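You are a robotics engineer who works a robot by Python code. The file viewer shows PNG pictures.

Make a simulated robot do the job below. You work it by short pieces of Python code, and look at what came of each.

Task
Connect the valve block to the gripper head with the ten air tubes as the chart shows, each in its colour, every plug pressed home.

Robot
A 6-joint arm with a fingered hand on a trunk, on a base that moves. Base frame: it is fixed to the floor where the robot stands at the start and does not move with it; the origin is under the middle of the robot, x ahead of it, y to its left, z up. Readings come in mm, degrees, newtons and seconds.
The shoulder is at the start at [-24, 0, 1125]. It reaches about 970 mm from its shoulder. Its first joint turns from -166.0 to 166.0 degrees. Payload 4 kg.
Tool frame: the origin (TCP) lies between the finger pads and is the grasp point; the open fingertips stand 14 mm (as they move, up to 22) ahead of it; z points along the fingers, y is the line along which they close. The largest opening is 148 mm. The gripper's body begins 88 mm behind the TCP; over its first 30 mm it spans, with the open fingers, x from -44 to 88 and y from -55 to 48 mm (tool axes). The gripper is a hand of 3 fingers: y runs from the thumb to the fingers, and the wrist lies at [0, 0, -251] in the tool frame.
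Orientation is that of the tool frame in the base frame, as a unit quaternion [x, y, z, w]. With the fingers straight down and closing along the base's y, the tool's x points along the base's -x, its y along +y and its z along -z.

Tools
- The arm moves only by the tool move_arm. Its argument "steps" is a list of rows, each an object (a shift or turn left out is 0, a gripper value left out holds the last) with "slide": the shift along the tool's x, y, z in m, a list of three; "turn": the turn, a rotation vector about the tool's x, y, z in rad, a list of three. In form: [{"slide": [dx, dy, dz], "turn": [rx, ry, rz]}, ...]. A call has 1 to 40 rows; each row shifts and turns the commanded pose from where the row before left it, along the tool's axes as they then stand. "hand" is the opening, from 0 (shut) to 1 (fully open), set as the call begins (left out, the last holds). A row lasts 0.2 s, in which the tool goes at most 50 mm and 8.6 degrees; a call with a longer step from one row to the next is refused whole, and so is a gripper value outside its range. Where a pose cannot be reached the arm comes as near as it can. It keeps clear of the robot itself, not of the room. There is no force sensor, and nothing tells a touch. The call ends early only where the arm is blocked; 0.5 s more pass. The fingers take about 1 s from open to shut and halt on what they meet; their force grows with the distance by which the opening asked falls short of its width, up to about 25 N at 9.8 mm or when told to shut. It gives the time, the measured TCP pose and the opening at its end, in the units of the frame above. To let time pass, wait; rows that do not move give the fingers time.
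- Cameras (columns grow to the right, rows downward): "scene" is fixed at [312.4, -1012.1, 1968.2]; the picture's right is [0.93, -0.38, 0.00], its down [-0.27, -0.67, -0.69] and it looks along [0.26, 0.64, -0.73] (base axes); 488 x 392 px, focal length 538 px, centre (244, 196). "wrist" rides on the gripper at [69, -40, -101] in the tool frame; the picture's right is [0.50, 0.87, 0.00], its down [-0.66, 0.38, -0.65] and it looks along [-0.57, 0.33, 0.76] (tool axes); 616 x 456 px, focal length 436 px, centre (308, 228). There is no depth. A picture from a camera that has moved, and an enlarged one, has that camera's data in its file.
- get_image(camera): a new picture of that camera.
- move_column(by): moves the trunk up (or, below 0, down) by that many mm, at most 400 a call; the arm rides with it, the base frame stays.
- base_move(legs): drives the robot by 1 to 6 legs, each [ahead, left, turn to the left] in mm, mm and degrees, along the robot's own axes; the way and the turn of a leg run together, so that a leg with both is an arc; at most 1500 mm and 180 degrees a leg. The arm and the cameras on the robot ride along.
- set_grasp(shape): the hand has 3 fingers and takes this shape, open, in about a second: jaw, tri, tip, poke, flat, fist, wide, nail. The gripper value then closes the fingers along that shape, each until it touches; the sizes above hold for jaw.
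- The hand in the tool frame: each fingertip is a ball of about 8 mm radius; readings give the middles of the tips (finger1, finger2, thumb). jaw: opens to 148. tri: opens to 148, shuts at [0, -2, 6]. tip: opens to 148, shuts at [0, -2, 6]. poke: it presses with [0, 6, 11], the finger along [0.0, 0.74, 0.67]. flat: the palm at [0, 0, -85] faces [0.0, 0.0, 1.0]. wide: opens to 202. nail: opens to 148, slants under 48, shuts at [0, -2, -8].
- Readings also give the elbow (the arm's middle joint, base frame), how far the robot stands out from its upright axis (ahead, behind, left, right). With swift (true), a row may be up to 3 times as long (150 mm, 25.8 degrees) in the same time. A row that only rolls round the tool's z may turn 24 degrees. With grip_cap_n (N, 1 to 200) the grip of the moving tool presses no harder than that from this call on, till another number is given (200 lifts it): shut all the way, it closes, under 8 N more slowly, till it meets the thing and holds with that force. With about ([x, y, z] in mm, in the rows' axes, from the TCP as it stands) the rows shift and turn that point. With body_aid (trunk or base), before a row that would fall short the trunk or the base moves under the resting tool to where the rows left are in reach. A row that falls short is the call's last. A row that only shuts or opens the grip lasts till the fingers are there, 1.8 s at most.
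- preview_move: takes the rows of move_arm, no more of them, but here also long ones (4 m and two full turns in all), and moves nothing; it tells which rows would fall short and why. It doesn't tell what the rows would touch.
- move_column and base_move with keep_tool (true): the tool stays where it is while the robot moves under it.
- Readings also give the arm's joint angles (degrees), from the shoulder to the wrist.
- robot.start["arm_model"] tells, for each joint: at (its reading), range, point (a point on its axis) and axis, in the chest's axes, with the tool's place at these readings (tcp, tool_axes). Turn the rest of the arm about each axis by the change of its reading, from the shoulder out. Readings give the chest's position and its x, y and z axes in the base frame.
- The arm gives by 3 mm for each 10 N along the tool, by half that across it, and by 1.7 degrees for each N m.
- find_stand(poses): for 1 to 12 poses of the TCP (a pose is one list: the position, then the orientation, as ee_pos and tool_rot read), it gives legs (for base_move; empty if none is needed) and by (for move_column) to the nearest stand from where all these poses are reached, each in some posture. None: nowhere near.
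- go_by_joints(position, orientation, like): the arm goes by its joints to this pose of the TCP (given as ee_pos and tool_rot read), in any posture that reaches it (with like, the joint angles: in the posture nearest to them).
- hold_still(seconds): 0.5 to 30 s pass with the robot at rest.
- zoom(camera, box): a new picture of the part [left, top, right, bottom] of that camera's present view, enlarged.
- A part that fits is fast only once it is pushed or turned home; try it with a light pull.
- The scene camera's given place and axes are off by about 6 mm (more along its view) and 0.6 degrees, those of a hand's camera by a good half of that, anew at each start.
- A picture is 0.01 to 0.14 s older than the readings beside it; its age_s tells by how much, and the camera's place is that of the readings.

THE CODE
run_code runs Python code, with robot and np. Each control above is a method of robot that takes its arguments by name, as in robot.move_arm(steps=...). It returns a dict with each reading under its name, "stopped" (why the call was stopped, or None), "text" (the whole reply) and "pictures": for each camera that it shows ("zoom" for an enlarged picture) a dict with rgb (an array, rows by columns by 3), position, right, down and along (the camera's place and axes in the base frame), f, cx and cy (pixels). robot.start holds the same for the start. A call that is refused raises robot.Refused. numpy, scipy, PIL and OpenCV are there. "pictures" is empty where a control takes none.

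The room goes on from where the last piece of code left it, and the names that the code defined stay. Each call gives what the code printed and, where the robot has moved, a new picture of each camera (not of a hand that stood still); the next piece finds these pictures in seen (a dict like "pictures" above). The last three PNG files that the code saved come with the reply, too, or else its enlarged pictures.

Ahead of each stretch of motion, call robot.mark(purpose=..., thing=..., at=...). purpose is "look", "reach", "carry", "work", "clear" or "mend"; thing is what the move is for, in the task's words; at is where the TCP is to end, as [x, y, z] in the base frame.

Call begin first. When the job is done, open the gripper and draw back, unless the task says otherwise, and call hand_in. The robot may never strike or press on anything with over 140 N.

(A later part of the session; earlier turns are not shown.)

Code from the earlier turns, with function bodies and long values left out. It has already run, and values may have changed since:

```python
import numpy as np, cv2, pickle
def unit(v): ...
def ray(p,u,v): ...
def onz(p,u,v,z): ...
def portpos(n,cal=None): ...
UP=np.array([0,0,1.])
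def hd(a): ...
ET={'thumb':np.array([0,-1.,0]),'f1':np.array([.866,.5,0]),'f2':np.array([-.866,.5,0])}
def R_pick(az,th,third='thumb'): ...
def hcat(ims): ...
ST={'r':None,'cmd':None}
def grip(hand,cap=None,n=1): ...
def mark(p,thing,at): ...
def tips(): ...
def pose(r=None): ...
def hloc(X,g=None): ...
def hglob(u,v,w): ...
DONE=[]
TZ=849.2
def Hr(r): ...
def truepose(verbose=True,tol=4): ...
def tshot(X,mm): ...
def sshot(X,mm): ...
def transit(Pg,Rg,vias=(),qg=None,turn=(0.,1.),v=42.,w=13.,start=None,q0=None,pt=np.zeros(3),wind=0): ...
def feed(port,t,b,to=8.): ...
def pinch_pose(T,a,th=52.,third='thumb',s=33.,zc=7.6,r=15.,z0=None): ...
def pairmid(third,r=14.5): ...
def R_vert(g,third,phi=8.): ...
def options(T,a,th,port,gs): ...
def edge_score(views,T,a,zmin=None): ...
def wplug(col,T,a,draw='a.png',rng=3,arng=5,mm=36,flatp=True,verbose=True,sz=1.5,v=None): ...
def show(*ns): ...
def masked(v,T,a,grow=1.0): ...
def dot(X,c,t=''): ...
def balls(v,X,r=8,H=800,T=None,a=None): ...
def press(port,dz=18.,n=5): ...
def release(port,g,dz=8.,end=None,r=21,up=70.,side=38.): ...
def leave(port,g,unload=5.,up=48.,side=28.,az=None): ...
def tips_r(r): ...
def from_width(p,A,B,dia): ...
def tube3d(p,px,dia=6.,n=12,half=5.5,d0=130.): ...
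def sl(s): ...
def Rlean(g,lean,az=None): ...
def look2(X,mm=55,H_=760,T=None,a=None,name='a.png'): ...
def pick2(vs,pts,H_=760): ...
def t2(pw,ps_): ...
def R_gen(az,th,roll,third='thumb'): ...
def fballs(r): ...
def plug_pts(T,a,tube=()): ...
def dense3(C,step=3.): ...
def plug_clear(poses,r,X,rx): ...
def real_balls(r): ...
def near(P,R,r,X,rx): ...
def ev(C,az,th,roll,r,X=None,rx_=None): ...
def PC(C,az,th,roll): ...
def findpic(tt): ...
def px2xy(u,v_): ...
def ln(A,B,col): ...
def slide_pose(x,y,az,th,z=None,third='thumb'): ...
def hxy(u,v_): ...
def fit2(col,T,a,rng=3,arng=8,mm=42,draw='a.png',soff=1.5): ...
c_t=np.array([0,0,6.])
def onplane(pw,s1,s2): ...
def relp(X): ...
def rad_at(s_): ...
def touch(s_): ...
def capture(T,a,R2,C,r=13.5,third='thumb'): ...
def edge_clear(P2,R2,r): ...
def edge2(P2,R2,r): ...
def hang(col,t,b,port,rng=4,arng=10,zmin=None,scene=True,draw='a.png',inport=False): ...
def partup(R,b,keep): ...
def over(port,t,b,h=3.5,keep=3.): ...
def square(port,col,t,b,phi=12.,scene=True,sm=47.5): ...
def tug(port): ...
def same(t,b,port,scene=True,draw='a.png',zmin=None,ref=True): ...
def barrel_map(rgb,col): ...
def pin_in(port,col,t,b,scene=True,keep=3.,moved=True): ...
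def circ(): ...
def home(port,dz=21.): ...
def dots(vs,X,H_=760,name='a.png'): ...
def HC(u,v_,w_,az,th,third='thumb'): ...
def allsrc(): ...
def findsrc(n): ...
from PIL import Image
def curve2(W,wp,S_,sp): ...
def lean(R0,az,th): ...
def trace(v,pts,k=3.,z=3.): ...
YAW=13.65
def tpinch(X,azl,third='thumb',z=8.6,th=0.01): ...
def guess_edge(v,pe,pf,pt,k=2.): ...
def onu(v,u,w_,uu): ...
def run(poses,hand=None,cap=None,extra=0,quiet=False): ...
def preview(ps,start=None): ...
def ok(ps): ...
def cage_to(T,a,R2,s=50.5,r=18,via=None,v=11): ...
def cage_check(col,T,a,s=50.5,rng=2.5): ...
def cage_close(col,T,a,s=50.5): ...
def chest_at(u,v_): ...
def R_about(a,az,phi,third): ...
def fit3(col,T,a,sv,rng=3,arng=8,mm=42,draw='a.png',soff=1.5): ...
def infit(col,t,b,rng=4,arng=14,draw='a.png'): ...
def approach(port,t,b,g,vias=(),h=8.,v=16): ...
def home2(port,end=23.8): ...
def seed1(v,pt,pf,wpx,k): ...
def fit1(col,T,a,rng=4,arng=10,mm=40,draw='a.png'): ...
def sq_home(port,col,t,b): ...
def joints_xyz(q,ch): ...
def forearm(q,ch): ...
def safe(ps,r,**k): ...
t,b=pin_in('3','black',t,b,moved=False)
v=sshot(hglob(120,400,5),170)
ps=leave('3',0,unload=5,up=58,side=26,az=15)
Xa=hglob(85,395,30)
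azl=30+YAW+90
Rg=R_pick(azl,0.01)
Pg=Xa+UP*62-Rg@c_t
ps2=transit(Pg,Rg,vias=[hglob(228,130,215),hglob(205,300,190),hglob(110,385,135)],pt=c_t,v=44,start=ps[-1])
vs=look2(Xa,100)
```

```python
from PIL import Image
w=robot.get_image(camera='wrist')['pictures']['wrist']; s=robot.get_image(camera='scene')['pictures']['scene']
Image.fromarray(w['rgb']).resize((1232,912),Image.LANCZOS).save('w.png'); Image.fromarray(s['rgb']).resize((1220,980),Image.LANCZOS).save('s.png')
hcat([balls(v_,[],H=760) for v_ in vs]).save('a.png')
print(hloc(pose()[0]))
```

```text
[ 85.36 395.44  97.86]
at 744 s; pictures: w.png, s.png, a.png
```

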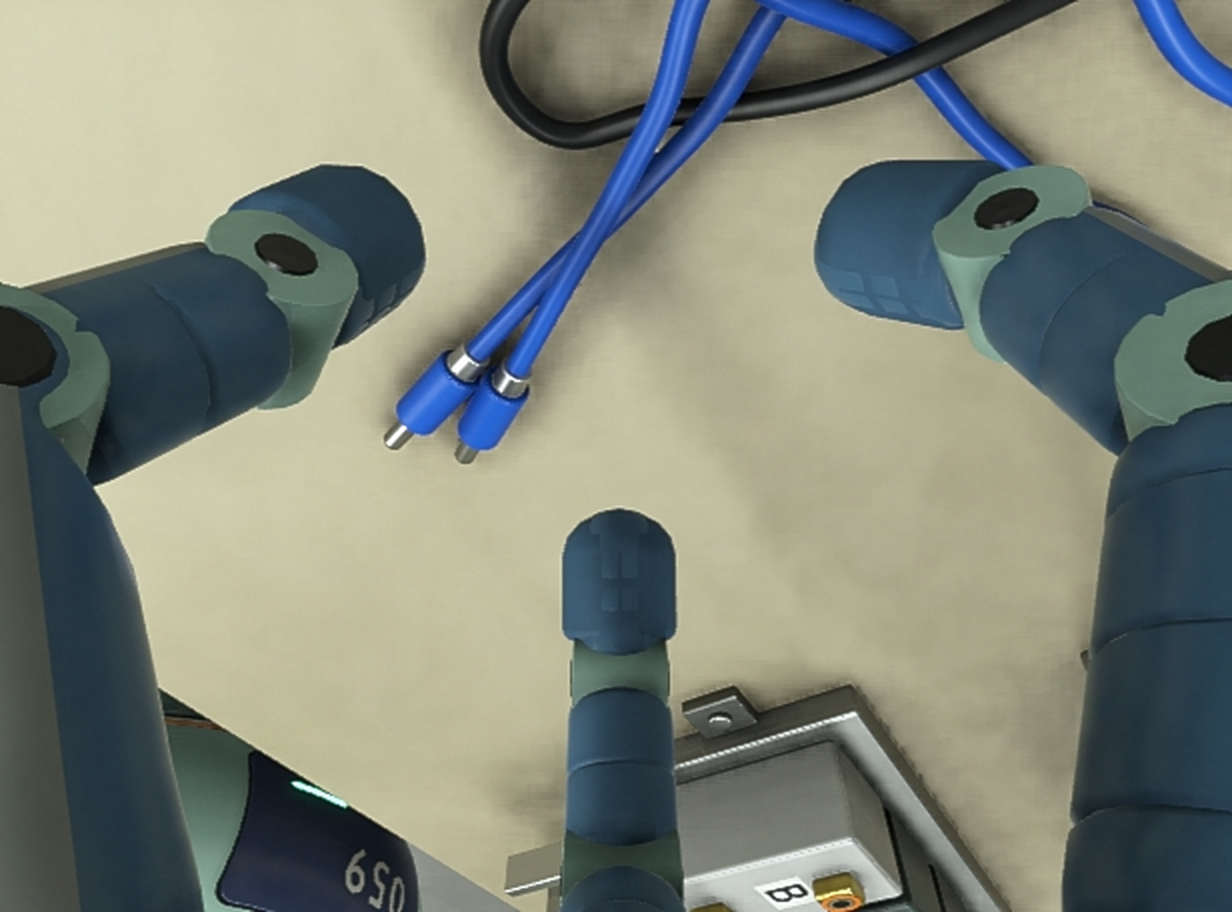

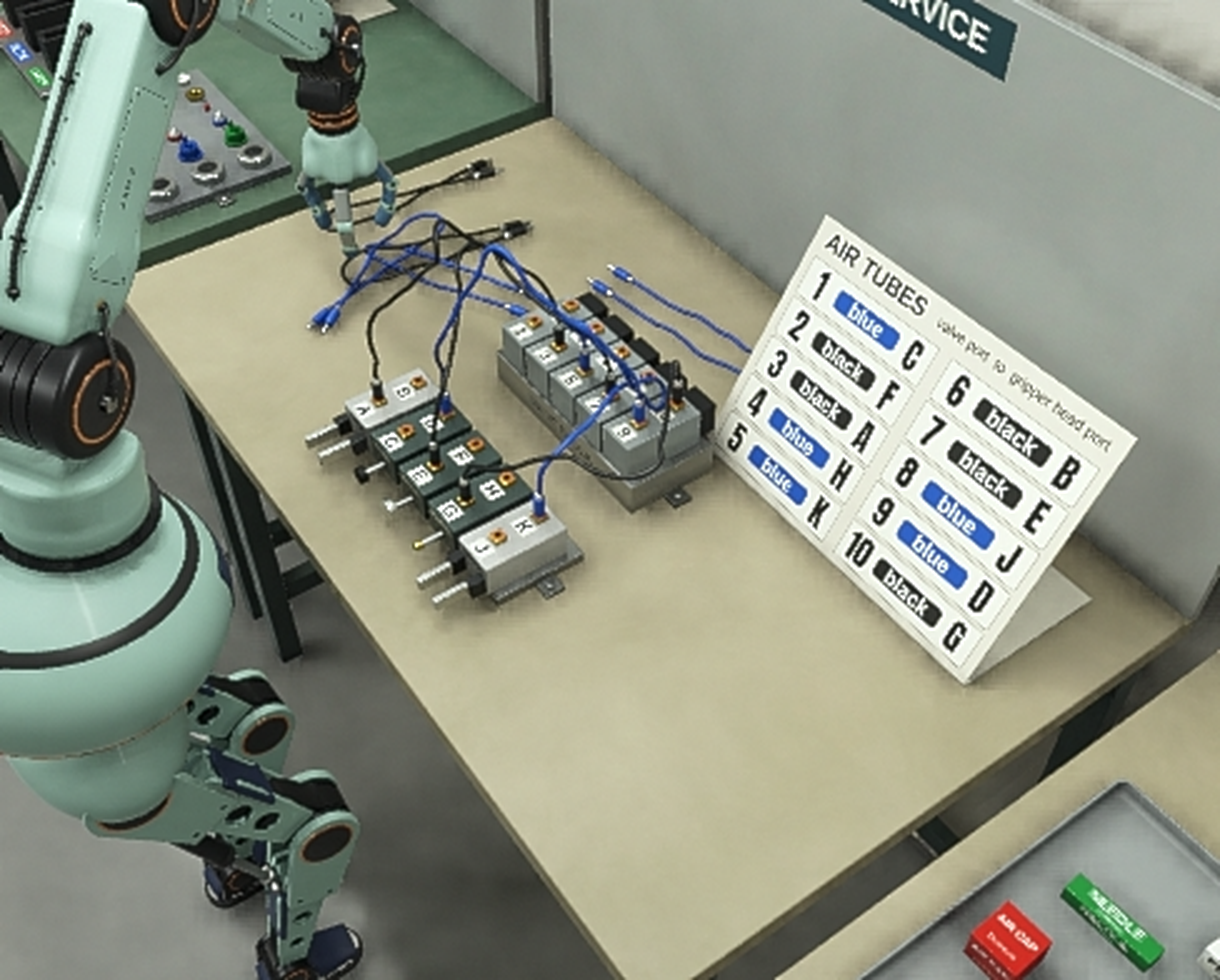

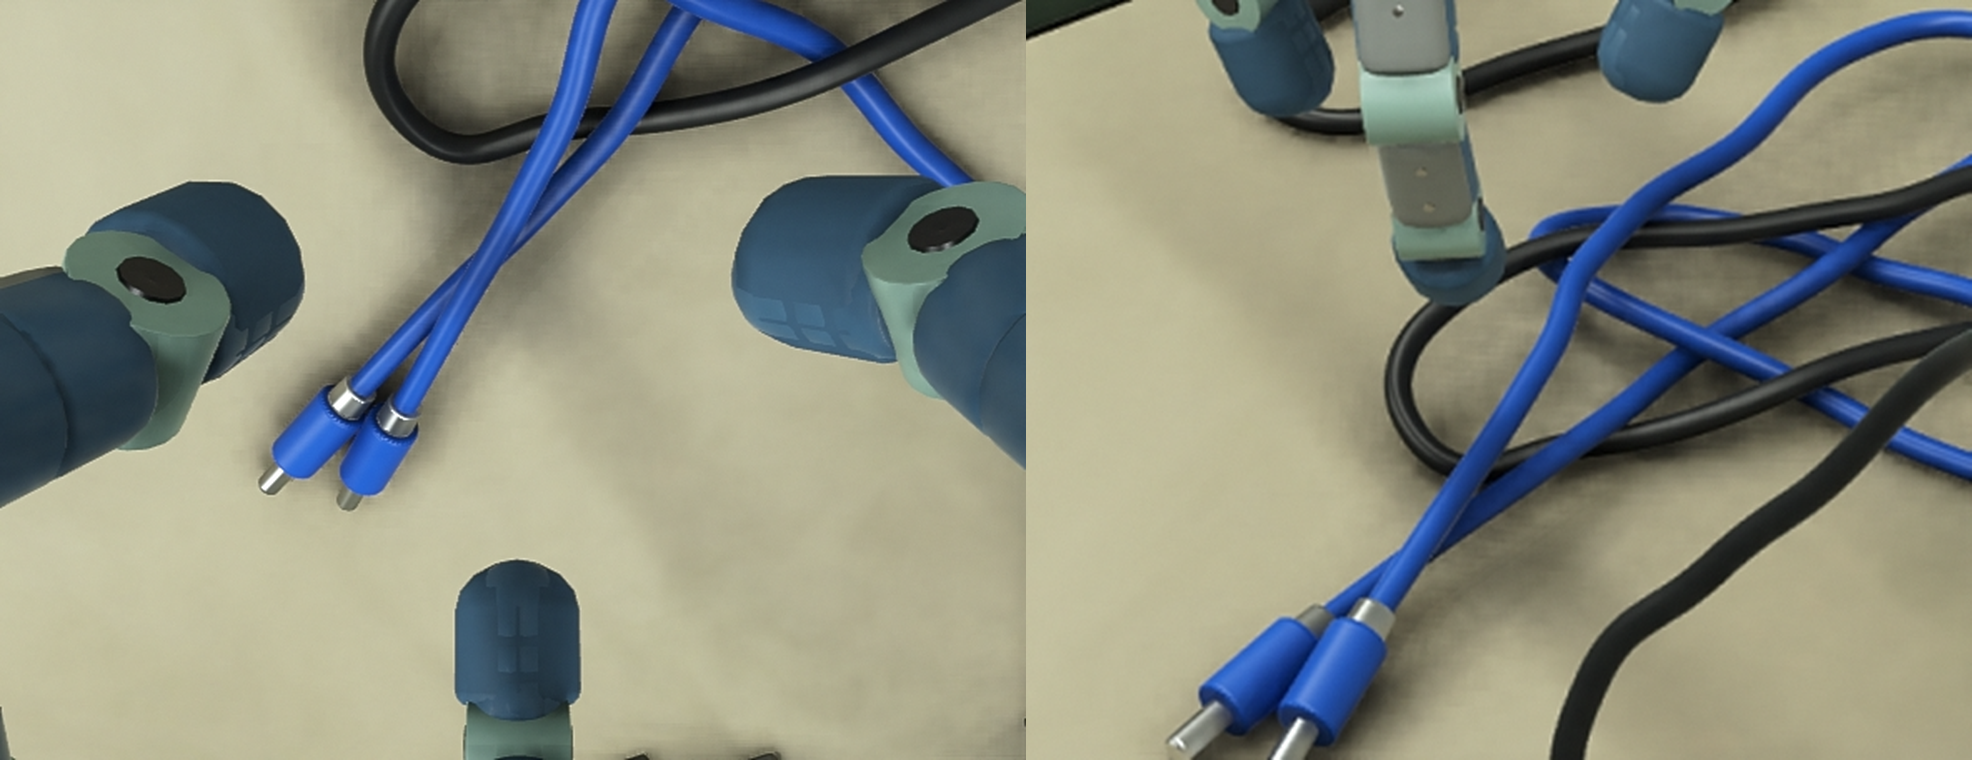

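```python
k0=vs[0]['rgb'].shape[0]/760; k1=vs[1]['rgb'].shape[0]/760; w0=int(vs[0]['rgb'].shape[1]/k0); print(k0,k1,w0)
W_=lambda L:[(u*k0,v*k0) for u,v in L]; S_=lambda L:[((u-w0)*k1,v*k1) for u,v in L]
A=curve2(vs[0],W_([(402,412),(450,325),(482,270),(510,220),(540,165),(565,110),(580,60),(595,10)]),vs[1],S_([(1380,605),(1440,525),(1495,440),(1550,350),(1565,300),(1580,265),(1610,228),(1650,195),(1740,135),(1810,70),(1900,25)]))
print('b'); B=curve2(vs[0],W_([(360,385),(450,290),(560,190),(620,130),(655,70),(685,20)]),vs[1],S_([(1330,612),(1460,530),(1550,460),(1620,400),(1700,350),(1800,275),(1900,215)]))
print('k3'); K=curve2(vs[0],W_([(385,10),(378,60),(410,125),(465,150),(520,138),(680,115),(800,85),(900,45)]),vs[1],S_([(1700,228),(1600,235),(1510,265),(1440,310),(1405,345),(1398,385),(1415,435),(1460,465),(1530,455),(1620,440),(1720,415),(1800,385),(1880,350),(1960,330)]))
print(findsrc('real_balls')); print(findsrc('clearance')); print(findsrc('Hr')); print(c_t,ET)
```

```text
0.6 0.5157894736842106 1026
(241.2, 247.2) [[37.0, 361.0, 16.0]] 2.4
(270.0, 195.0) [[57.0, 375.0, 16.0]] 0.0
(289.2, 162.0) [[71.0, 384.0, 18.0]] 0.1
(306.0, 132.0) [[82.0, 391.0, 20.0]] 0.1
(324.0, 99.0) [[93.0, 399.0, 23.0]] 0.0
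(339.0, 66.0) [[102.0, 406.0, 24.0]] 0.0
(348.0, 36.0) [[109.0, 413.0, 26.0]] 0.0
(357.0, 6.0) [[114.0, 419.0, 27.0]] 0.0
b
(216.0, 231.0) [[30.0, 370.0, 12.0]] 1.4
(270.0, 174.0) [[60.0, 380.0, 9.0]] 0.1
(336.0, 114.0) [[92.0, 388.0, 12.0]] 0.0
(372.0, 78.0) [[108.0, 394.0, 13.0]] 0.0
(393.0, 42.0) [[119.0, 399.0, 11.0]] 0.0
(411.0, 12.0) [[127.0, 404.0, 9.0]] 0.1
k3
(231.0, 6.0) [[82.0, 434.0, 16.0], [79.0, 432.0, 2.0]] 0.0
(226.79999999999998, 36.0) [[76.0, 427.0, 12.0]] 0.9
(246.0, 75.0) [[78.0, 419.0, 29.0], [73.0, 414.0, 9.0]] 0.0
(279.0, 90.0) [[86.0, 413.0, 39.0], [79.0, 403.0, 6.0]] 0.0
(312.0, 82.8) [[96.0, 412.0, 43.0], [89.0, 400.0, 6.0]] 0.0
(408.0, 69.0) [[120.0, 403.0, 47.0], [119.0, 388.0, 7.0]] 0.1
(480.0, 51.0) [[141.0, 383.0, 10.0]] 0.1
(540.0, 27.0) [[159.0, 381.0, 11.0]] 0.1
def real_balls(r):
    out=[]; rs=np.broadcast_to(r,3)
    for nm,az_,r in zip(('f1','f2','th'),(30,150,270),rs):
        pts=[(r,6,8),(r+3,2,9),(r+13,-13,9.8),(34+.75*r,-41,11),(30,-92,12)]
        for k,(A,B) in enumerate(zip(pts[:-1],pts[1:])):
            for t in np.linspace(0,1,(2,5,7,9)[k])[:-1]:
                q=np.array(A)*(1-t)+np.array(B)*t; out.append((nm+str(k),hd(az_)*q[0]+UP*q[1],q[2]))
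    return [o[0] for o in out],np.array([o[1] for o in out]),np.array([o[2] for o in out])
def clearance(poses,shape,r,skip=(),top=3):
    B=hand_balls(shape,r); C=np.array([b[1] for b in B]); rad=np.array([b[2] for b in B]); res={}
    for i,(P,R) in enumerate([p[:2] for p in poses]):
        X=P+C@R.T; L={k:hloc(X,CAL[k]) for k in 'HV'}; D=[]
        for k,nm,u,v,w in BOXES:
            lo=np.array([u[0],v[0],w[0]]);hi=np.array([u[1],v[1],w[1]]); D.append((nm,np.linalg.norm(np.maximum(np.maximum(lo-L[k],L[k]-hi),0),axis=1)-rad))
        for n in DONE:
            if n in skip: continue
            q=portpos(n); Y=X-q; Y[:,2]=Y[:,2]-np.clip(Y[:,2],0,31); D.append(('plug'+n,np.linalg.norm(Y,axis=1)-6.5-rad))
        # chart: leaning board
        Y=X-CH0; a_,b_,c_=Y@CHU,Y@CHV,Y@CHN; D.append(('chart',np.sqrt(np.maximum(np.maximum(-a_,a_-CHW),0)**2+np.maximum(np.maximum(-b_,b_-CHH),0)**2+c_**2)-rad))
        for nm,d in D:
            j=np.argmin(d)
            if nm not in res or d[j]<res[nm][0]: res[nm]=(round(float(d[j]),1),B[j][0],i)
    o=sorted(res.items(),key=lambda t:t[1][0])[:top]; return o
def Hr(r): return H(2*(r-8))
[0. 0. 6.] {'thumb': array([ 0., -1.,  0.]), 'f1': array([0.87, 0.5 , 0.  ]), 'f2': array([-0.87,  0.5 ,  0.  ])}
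at 744 s; pictures: none, as the robot has not moved
```

```python
def oz(L,z):
    zs=np.broadcast_to(z,len(L)); return np.array([hloc(onz(vs[1],*S_([p])[0],TZ+zz)) for p,zz in zip(L,zs)]).round()
k3l=oz([(1400,385),(1410,340),(1440,305),(1510,265),(1580,238),(1650,232),(1750,228),(1850,212),(1950,185)],[6,8,10,14,17,19,20,20,20]); print(k3l)
b4=oz([(1950,460),(1820,400),(1700,345),(1600,300),(1550,268),(1545,235),(1580,215),(1680,212),(1790,240),(1950,285)],[6,8,14,10,8,6,6,6,6,6]); print(b4)
la=oz([(1550,350),(1580,265),(1610,228),(1650,195),(1700,165),(1740,135),(1810,70),(1900,25)],[24,27,27,26,24,20,14,8]); print(la)
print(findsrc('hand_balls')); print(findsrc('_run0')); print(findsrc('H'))
```

```text
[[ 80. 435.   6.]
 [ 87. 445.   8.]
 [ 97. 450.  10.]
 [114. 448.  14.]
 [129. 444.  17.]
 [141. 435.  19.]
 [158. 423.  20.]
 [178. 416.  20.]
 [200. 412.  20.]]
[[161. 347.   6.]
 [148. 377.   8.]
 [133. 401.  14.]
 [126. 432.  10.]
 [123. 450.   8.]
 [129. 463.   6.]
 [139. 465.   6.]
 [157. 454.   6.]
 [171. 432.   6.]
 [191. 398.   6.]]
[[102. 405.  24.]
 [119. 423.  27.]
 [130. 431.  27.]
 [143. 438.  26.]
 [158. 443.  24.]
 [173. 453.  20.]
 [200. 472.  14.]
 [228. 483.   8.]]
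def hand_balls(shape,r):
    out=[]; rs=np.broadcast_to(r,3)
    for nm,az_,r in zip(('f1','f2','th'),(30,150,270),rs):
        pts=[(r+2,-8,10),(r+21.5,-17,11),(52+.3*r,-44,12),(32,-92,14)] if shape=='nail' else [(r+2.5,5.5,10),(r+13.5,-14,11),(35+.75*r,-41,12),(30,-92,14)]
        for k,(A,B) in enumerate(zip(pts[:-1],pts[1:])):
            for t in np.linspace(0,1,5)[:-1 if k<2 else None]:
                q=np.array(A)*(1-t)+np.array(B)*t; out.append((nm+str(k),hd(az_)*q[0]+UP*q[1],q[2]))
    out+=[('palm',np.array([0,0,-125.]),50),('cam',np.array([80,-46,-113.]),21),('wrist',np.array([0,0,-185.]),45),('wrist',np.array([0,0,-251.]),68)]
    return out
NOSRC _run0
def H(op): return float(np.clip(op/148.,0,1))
at 744 s; pictures: none, as the robot has not moved
```

```python
X=hglob(112.5,418.5,0); Pg,Rg=tpinch(X,133+YAW,'thumb',z=23.5); Pg=Pg+hd(133+YAW)*2.0
P,R=pose(); ST['cmd']=(P,R)
ps=transit(Pg,Rg,vias=[Pg+Rg@c_t+UP*30],pt=c_t,v=16,w=6); safe(ps,17); ok(ps)
mark('reach','blue tube 4-H',Pg); run(ps,hand=Hr(17),extra=1)
vs=look2(circ(),50); print(hloc(circ()))
```

```text
transit rows 8 roll -13.0 end [-34.  41.   0.  90.  -6.  43.  85.] min [-35.  30.   0.  90.  -6.  43.  85.] max [-34.  41.   0.  97.  -6.  47.  98.] step 2.0
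[('table', (14.0, 'f10', 7)), ('tabL', (199.6, 'f22', 7)), ('mod', (202.6, 'f22', 0)), ('plate', (203.7, 'f22', 7))]
t 746.2 P [559.92 452.07 879.98] dP [ 1.28 -0.22  1.28] dR [-0.05  0.2  -0.17] w 17.9 tips [[13.7, 8.4, 5.9], [-14.9, 8.1, 5.6], [0.1, -17.3, 7.0]] q [-34.  41.   0.  89.  -6.  44.  85.]
[113.9  417.08  24.62]
at 746 s; pictures: scene, wrist, a.png
```

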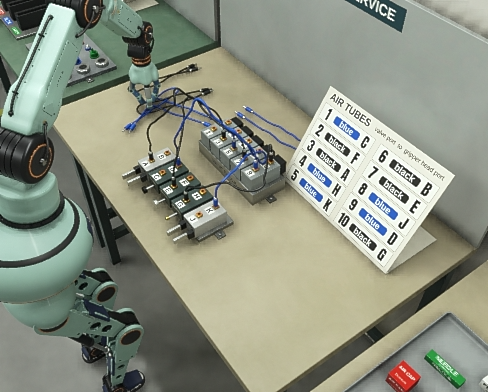

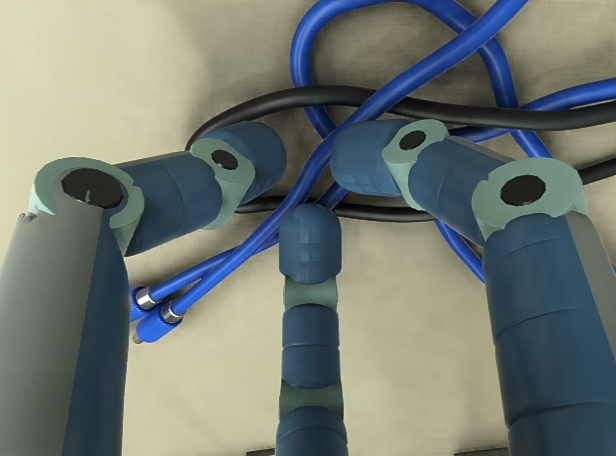

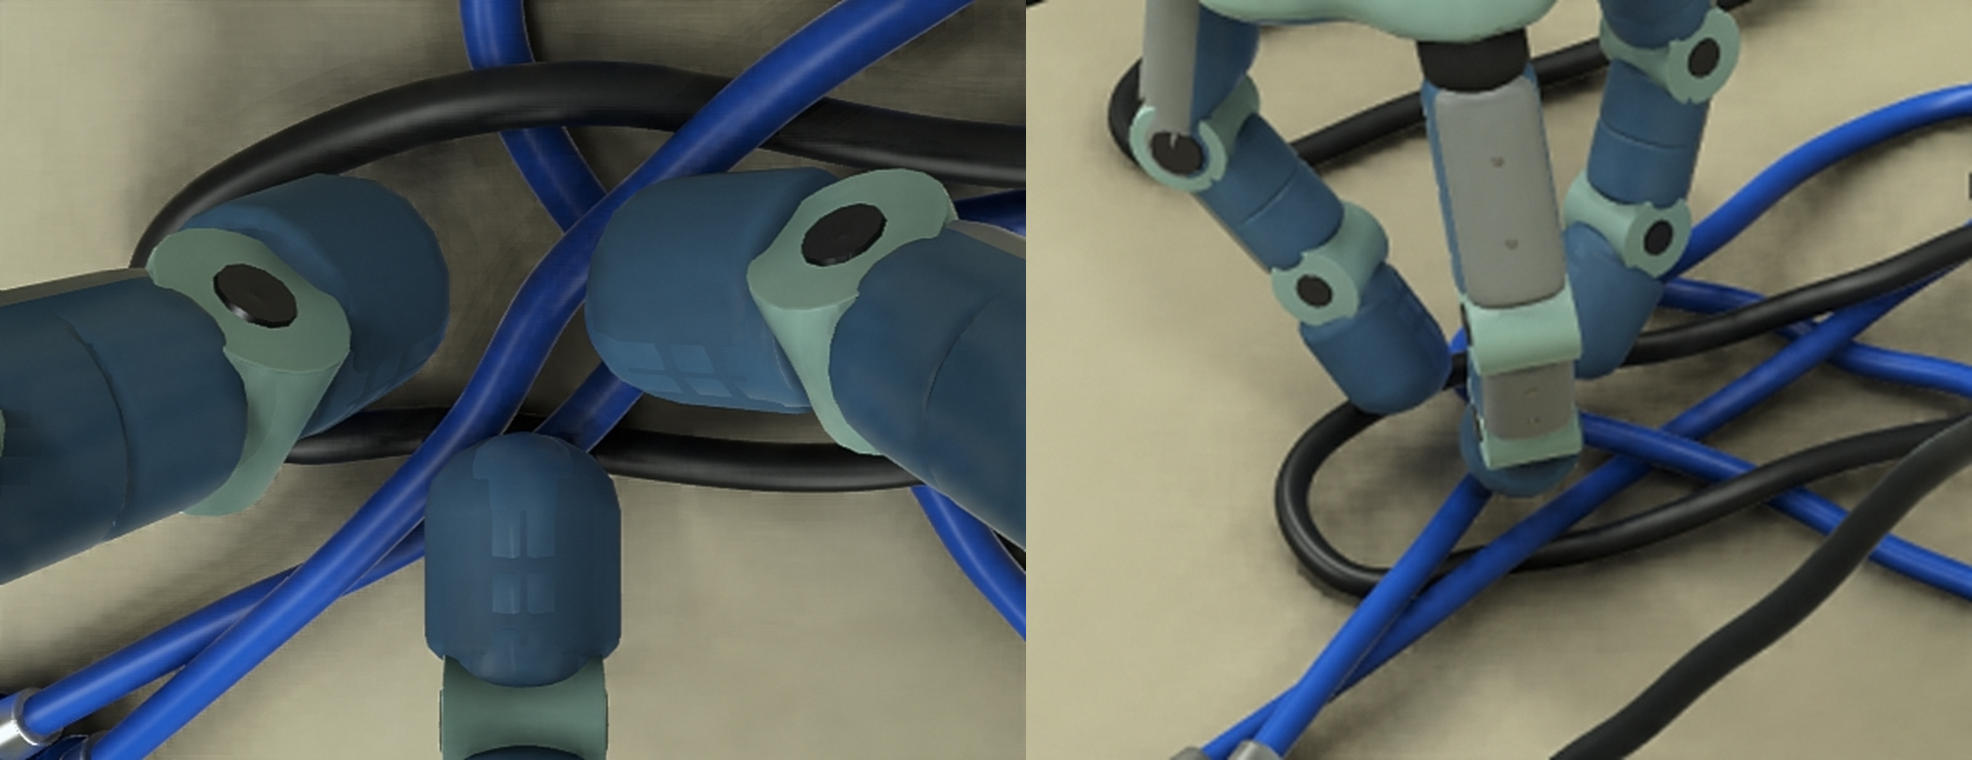

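```python
k0=vs[0]['rgb'].shape[0]/760
W_=lambda L:[(u*k0,v*k0) for u,v in L]
A2=curve2(vs[0],W_([(200,692),(300,608),(400,498),(470,415),(520,330),(570,255)]),w,[(u/2,v/2) for u,v in [(515,375),(560,290),(605,210),(640,140),(668,85),(682,40),(690,5)]])
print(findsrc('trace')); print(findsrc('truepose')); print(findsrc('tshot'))
print([hloc(x).round(1) for x in (pose()[0]+pose()[1]@np.array(tips()).T.T[i] for i in range(3))])
```

```text
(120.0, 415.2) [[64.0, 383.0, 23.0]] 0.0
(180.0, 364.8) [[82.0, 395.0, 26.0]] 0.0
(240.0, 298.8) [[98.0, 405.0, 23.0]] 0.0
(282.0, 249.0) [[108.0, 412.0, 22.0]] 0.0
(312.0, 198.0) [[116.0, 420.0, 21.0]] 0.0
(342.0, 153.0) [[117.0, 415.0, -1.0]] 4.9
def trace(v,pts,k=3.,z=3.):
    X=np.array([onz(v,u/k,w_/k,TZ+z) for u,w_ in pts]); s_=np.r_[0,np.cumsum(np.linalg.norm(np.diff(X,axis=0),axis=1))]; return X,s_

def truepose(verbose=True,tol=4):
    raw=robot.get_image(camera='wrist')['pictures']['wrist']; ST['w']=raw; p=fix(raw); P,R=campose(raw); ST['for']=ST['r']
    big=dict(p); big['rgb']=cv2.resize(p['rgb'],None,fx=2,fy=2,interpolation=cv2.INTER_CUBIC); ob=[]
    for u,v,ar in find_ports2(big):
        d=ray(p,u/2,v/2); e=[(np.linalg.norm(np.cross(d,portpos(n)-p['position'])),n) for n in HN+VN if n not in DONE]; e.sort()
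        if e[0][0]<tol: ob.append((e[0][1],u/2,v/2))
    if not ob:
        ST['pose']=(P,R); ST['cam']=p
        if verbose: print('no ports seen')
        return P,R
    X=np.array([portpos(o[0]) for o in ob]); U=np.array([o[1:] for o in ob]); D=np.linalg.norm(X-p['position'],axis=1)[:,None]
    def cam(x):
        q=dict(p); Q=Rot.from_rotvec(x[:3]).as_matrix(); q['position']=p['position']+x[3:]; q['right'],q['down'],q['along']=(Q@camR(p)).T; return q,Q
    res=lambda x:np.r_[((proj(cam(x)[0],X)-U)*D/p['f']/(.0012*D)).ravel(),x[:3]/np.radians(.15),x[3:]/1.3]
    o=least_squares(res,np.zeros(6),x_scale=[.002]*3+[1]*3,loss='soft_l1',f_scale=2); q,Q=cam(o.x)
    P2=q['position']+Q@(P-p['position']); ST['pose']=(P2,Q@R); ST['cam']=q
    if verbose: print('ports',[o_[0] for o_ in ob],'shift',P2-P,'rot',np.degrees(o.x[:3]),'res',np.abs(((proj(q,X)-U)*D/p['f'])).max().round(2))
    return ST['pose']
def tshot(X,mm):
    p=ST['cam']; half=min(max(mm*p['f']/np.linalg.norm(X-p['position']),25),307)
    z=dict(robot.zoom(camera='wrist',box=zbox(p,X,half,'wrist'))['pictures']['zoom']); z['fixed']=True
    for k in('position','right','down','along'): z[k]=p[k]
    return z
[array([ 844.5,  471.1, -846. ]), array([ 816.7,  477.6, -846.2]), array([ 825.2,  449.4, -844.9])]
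at 746 s; pictures: none, as the robot has not moved
```

```python
P,R=pose(); ST['cmd']=(P,R); mark('reach','blue tube 4-H',P-UP*3)
run([(P-UP*3.2,R)],quiet=True); grip(0,4)
vs=look2(circ(),50); print(hloc(circ()))
```

```text
t 748.3 P [559.77 453.   877.1 ] dP [-0.15  0.92  0.32] dR [ 0.32 -0.4   0.54] w 0.0 tips [[7.3, 3.6, 8.4], [-7.5, 3.6, 7.6], [-0.1, -6.6, 7.7]] q [-34.  41.   0.  90.  -6.  43.  85.]
[115.01 417.42  20.  ]
at 751 s; pictures: scene, wrist, a.png
```

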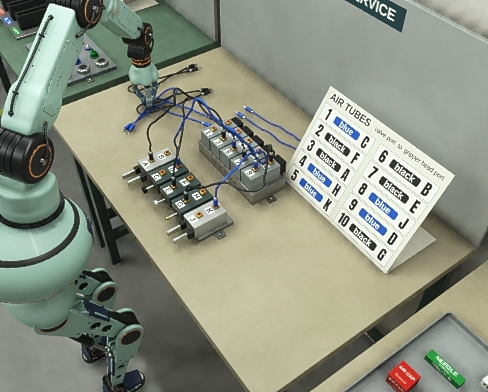

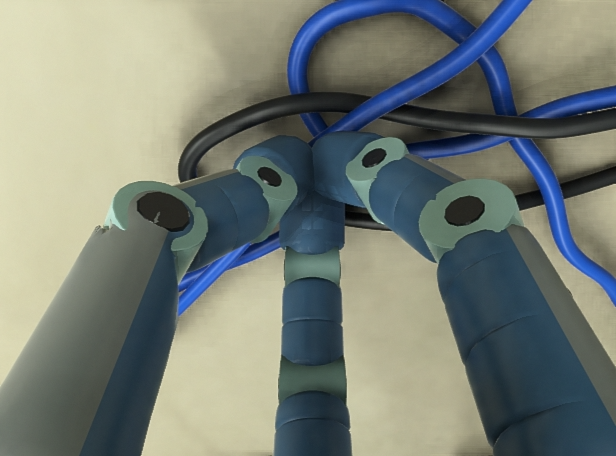

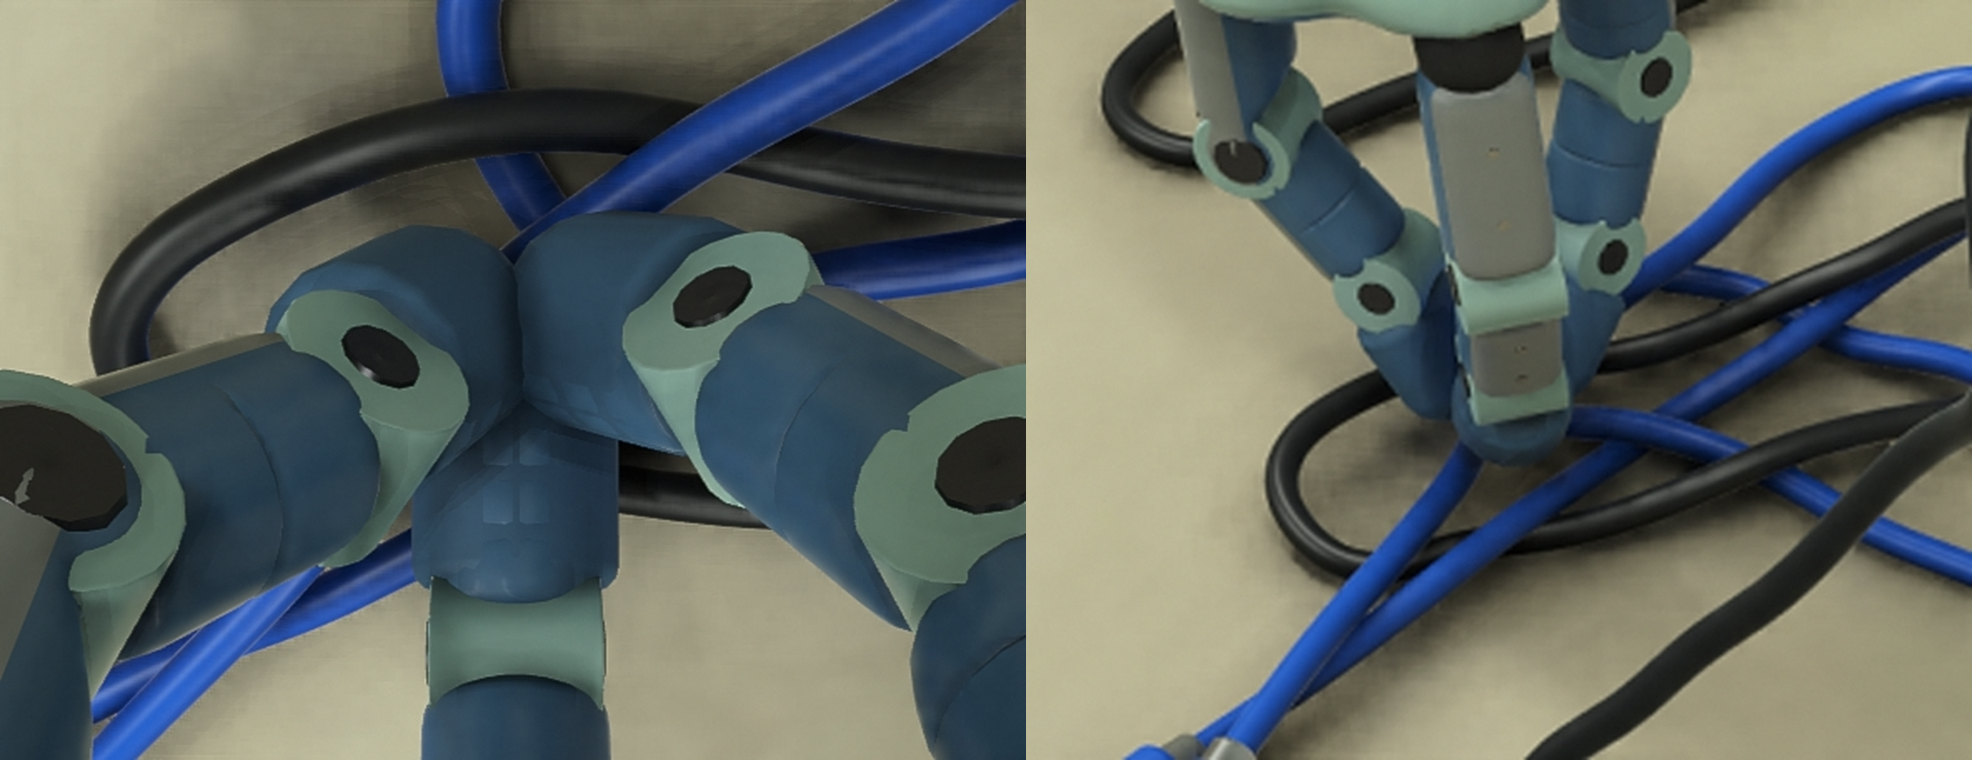

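```python
mark('mend','blue tube 4-H',pose()[0]); grip(Hr(16),200)
vs=look2(circ(),50); print(hloc(circ())); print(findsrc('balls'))
P,R=pose(); tp=[hloc(x).round(1) for x in tips()]; print(tp)
dots(vs,list(tips()),name='b.png')
```

```text
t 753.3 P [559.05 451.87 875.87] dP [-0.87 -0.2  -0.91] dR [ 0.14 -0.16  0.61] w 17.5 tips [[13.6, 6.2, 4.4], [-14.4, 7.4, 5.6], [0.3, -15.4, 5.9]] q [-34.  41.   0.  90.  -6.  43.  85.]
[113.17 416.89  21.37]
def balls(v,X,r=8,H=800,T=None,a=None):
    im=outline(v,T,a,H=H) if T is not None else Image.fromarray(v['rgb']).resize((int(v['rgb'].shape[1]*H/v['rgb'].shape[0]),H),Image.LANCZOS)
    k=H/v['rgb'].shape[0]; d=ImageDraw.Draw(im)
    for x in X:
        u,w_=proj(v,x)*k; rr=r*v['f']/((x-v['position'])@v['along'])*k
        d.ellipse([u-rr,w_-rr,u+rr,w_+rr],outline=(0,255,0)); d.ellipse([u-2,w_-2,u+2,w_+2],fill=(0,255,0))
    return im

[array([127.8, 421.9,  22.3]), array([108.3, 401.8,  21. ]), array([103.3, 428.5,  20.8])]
at 753 s; pictures: scene, wrist, a.png, b.png
```

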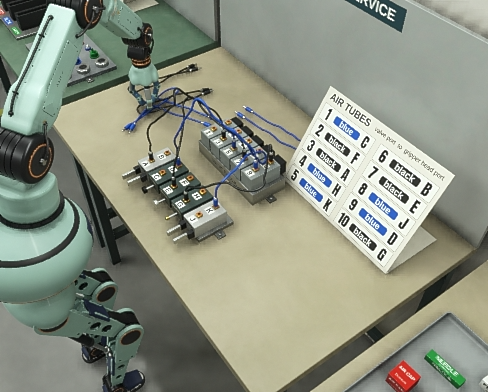

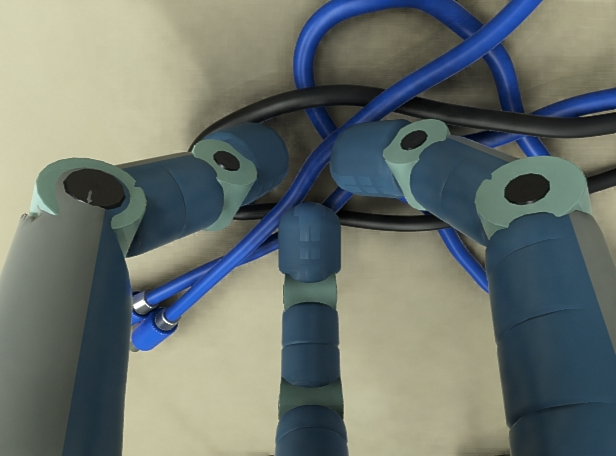

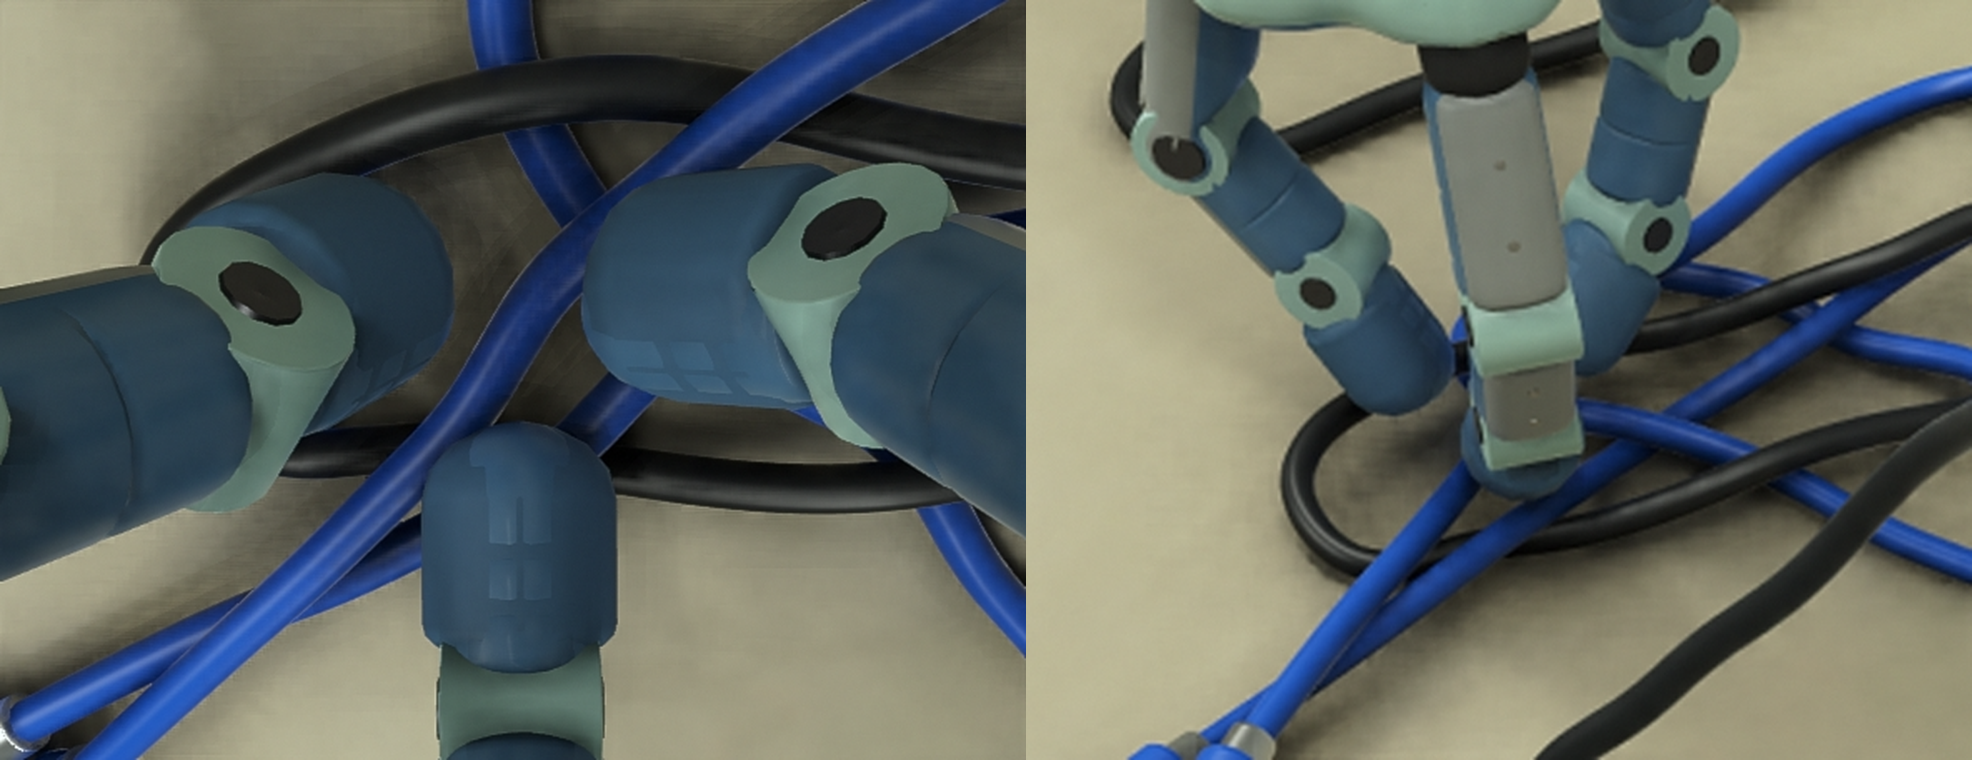

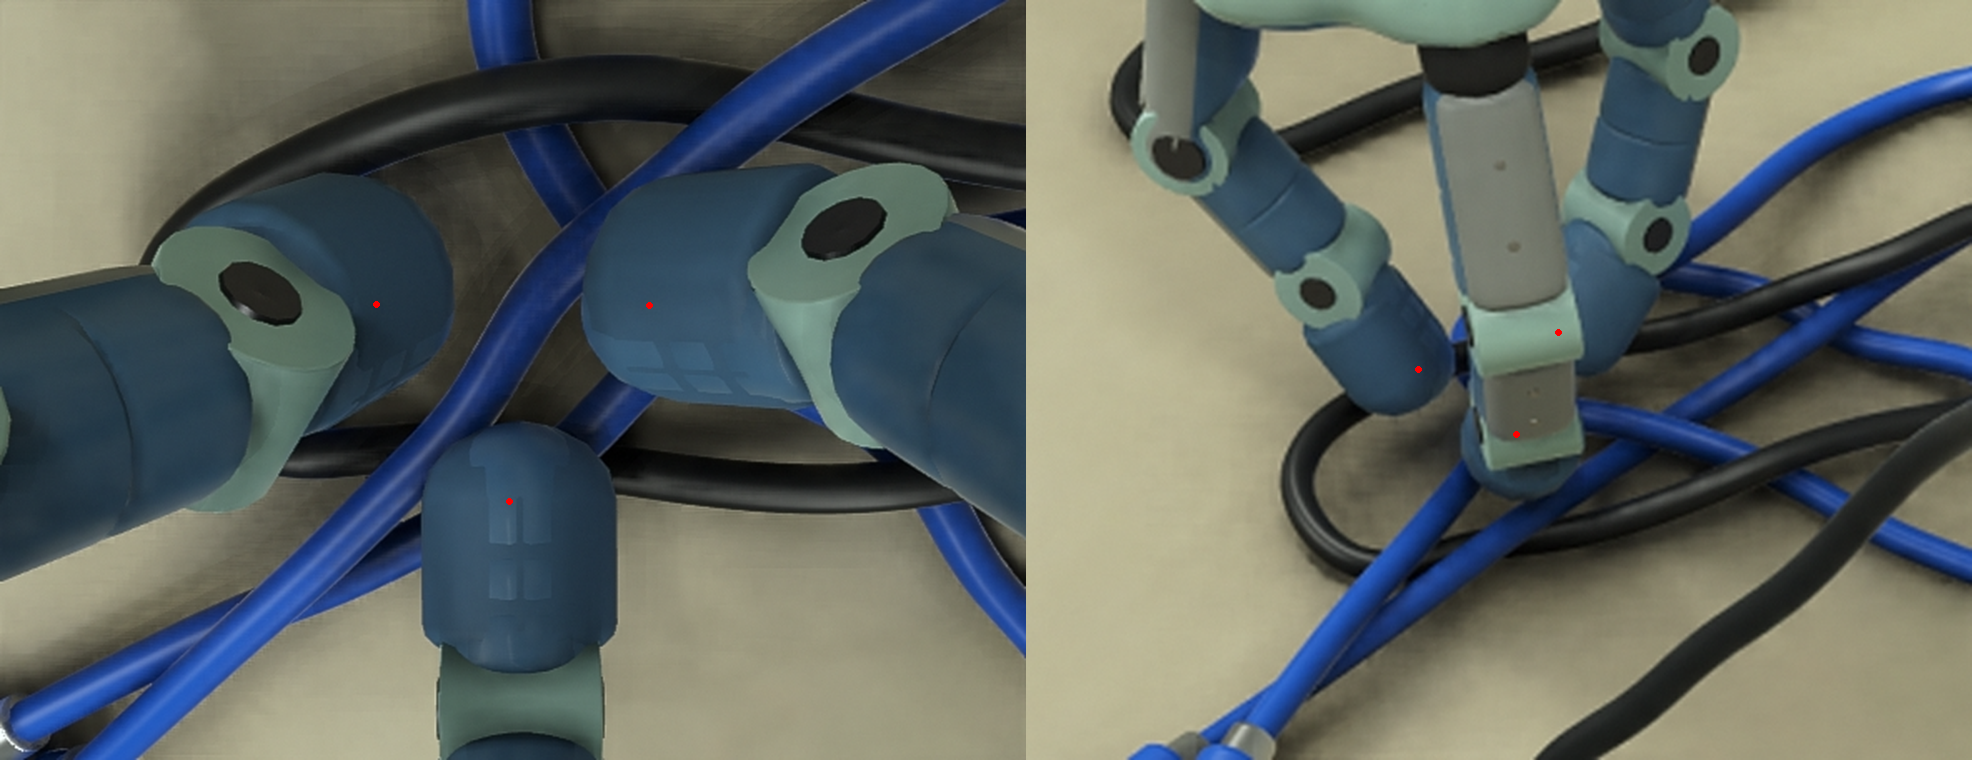

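```python
from scipy.ndimage import map_coordinates
def wdepth(v,u,w_,dirdeg,k,D=6.,half=55,col='blue'):
    """3D point from the tube's width across dirdeg (picture angle of the tube) at (u,w_) in k-scaled px"""
    im=v['rgb'].astype(float); sc=(im[...,2]/(im[...,0]+im[...,1]+20)) if col=='blue' else -im.sum(2)
    n=np.array([np.sin(np.radians(dirdeg)),np.cos(np.radians(dirdeg))]); t_=np.array([n[1],-n[0]]); ts=np.arange(-half,half,.25)
    pr=np.mean([map_coordinates(sc,[(w_+ts*n[1]+o*t_[1])*k,(u+ts*n[0]+o*t_[0])*k],order=1) for o in (-4,0,4)],0)
    c=len(ts)//2; g=np.gradient(pr); i0=np.argmax(g[:c-40]); i1=c+40+np.argmin(g[c+40:])
    p0,p1=[(np.array([u,w_])+ts[i]*n)*k for i in (i0,i1)]; r0,r1=unit(ray(v,*p0)),unit(ray(v,*p1)); ang=np.arccos(r0@r1)
    X=np.array(v['position'])+unit(r0+r1)*D/2/np.sin(ang/2); return hloc(X).round(1),ts[i1]-ts[i0]
for p in [(200,680,42),(300,590,43),(380,500,50),(480,380,62),(510,320,58),(740,110,35),(850,48,27)]: print(p,wdepth(vs[0],*p,k0))
print('leg b',wdepth(vs[0],100,665,28,k0,half=40))
print('K3',wdepth(vs[0],760,485,0,k0,col='black',half=40),wdepth(vs[0],560,88,3,k0,col='black'))
k1=vs[1]['rgb'].shape[0]/760; w0=int(vs[0]['rgb'].shape[1]/k0)
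A=curve2(vs[0],W_([(200,680),(300,590),(380,500),(430,440),(480,380)]),vs[1],S_([(1262,730),(1330,640),(1395,560),(1440,505),(1470,468)]))
```

```text
(200, 680, 42) (array([ 52.4, 367.8,   1.7]), np.float64(43.25))
(300, 590, 43) (array([ 87.3, 405.4,  31.6]), np.float64(60.0))
(380, 500, 50) (array([ 89. , 392.1,   3.8]), np.float64(49.5))
(480, 380, 62) (array([105.9, 403.8,   1.6]), np.float64(52.25))
(510, 320, 58) (array([111.6, 408.9,  -0.2]), np.float64(53.25))
(740, 110, 35) (array([140.4, 428.6,   4.6]), np.float64(62.25))
(850, 48, 27) (array([146.9, 447.6,  34.7]), np.float64(86.25))
leg b (array([ 49.1, 382. ,  13.4]), np.float64(47.5))
K3 (array([133.5, 379.9,   2.5]), np.float64(49.25)) (array([123.7, 436. ,   3.2]), np.float64(64.75))
(120.0, 408.0) [[61.0, 379.0, 15.0]] 0.0
(180.0, 354.0) [[79.0, 391.0, 15.0]] 0.0
(228.0, 300.0) [[93.0, 401.0, 15.0]] 0.0
(258.0, 264.0) [[101.0, 407.0, 14.0]] 0.0
(288.0, 228.0) [[105.0, 411.0, 10.0]] 4.9
at 753 s; pictures: none, as the robot has not moved
```

```python
Xc=hglob(175,450,15); v0=tshot(Xc,70); v1=sshot(Xc,75); vs=[v0,v1]
hcat([balls(v_,[],H=760) for v_ in vs]).save('a.png'); print([v_['rgb'].shape for v_ in vs])
```

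```text
[(456, 616, 3), (392, 488, 3)]
at 753 s; pictures: a.png
```

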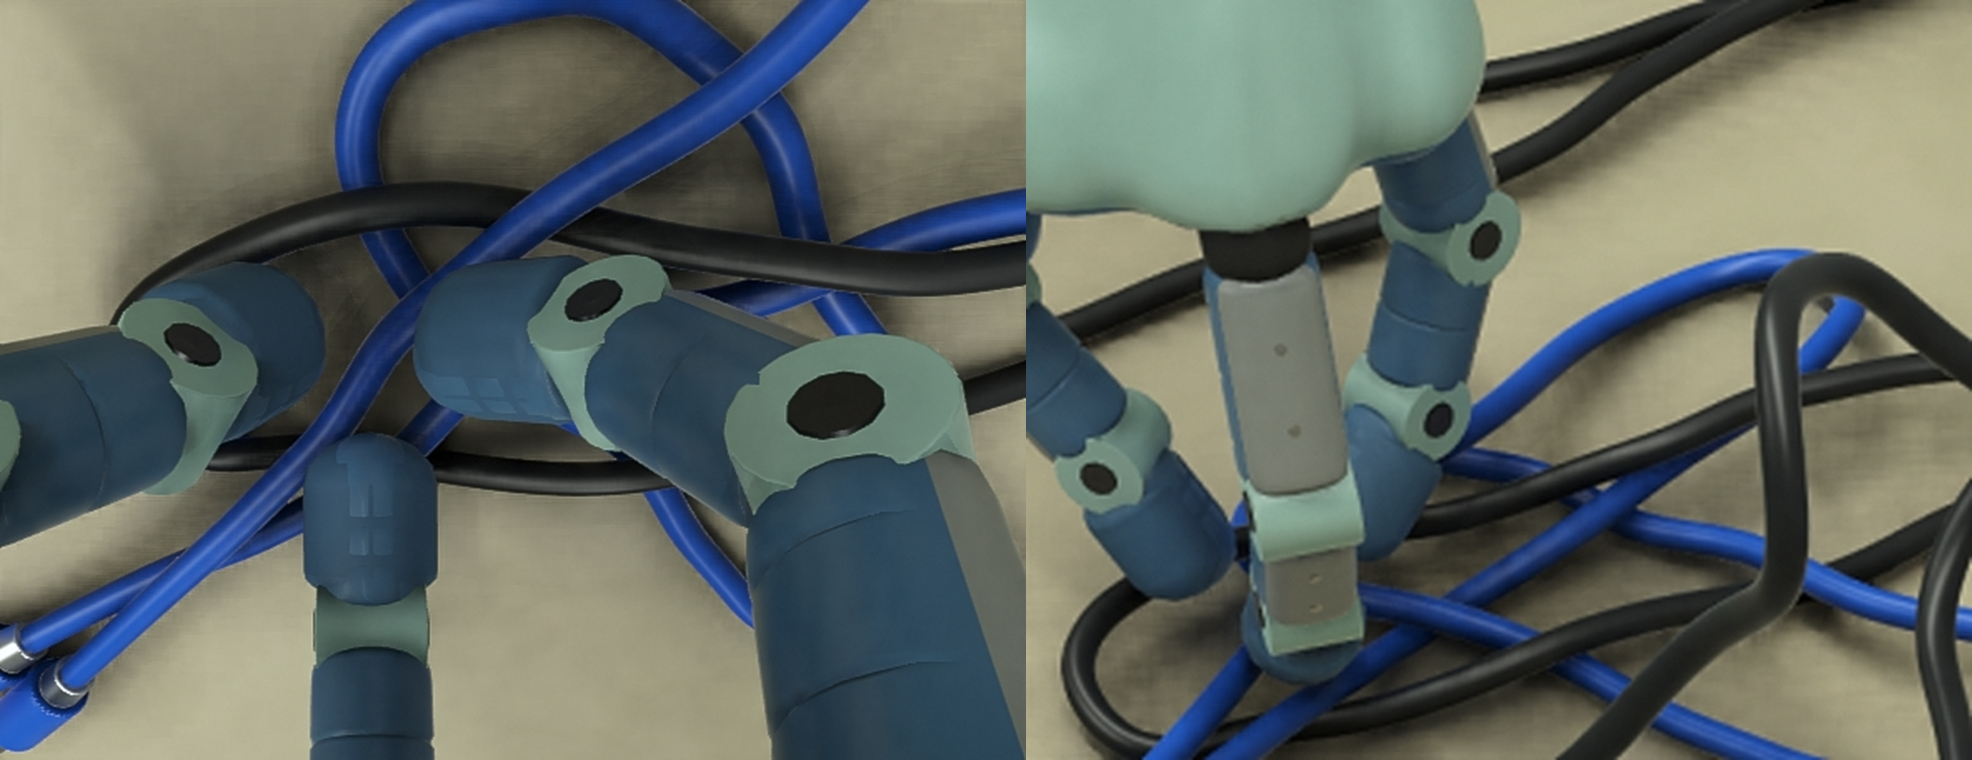

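```python
print('a'); A=curve2(vs[0],W_([(640,150),(700,115),(760,78),(800,40),(835,5)]),vs[1],S_([(1470,428),(1520,388),(1570,345),(1620,312),(1700,278),(1780,260)]))
print('b4 far'); B=curve2(vs[0],W_([(700,55),(770,115),(795,170),(805,225),(850,315)]),vs[1],S_([(1440,458),(1500,463),(1550,478),(1585,500),(1640,525),(1700,535),(1760,555)]))
print('b'); B=curve2(vs[0],W_([(740,300),(800,292),(880,242),(940,220),(1010,207)]),vs[1],S_([(1430,630),(1480,590),(1550,545),(1620,500),(1680,460),(1750,425),(1820,355),(1855,315)]))
print('k3'); B=curve2(vs[0],W_([(700,245),(800,262),(900,275),(1000,267)]),vs[1],S_([(1425,522),(1500,510),(1600,470),(1700,432),(1750,408),(1820,385),(1900,368)]))
for z in (9,15,21): print(z,[hloc(onz(vs[0],u*k0,v*k0,TZ+z)).round()[:2].tolist() for u,v in [(440,290),(530,220),(600,175),(640,150),(700,115),(760,78),(835,5)]])
```

```text
a
(384.0, 90.0) [[159.0, 439.0, 16.0]] 7.9
(420.0, 69.0) [[163.0, 441.0, 14.0]] 1.5
(456.0, 46.8) [[170.0, 444.0, 14.0]] 0.0
(480.0, 24.0) [[174.0, 446.0, 13.0]] 0.1
(501.0, 3.0) [[178.0, 449.0, 13.0]] 0.0
b4 far
(420.0, 33.0) [[165.0, 445.0, 4.0]] 0.0
(462.0, 69.0) [[174.0, 434.0, 4.0]] 0.0
(477.0, 102.0) [[177.0, 425.0, 2.0]] 0.0
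(483.0, 135.0) [[178.0, 417.0, 4.0]] 0.0
(510.0, 189.0) [[184.0, 402.0, 7.0]] 0.0
b
(444.0, 180.0) [[168.0, 411.0, 9.0]] 0.0
(480.0, 175.2) [[175.0, 411.0, 11.0]] 0.0
(528.0, 145.2) [[186.0, 415.0, 10.0]] 0.1
(564.0, 132.0) [[194.0, 416.0, 10.0]] 0.1
(606.0, 124.19999999999999) [[202.0, 416.0, 11.0]] 0.0
k3
(420.0, 147.0) [[162.0, 422.0, 10.0]] 0.1
(480.0, 157.2) [[174.0, 417.0, 14.0]] 0.0
(540.0, 165.0) [[186.0, 414.0, 17.0]] 0.1
(600.0, 160.2) [[198.0, 412.0, 18.0]] 0.0
9 [[127.0, 425.0], [141.0, 431.0], [151.0, 435.0], [156.0, 437.0], [164.0, 439.0], [171.0, 442.0], [180.0, 448.0]]
15 [[127.0, 428.0], [140.0, 434.0], [150.0, 438.0], [155.0, 439.0], [162.0, 442.0], [169.0, 444.0], [178.0, 450.0]]
21 [[127.0, 431.0], [140.0, 437.0], [149.0, 441.0], [154.0, 442.0], [161.0, 444.0], [168.0, 447.0], [175.0, 452.0]]
at 753 s; pictures: none, as the robot has not moved
```

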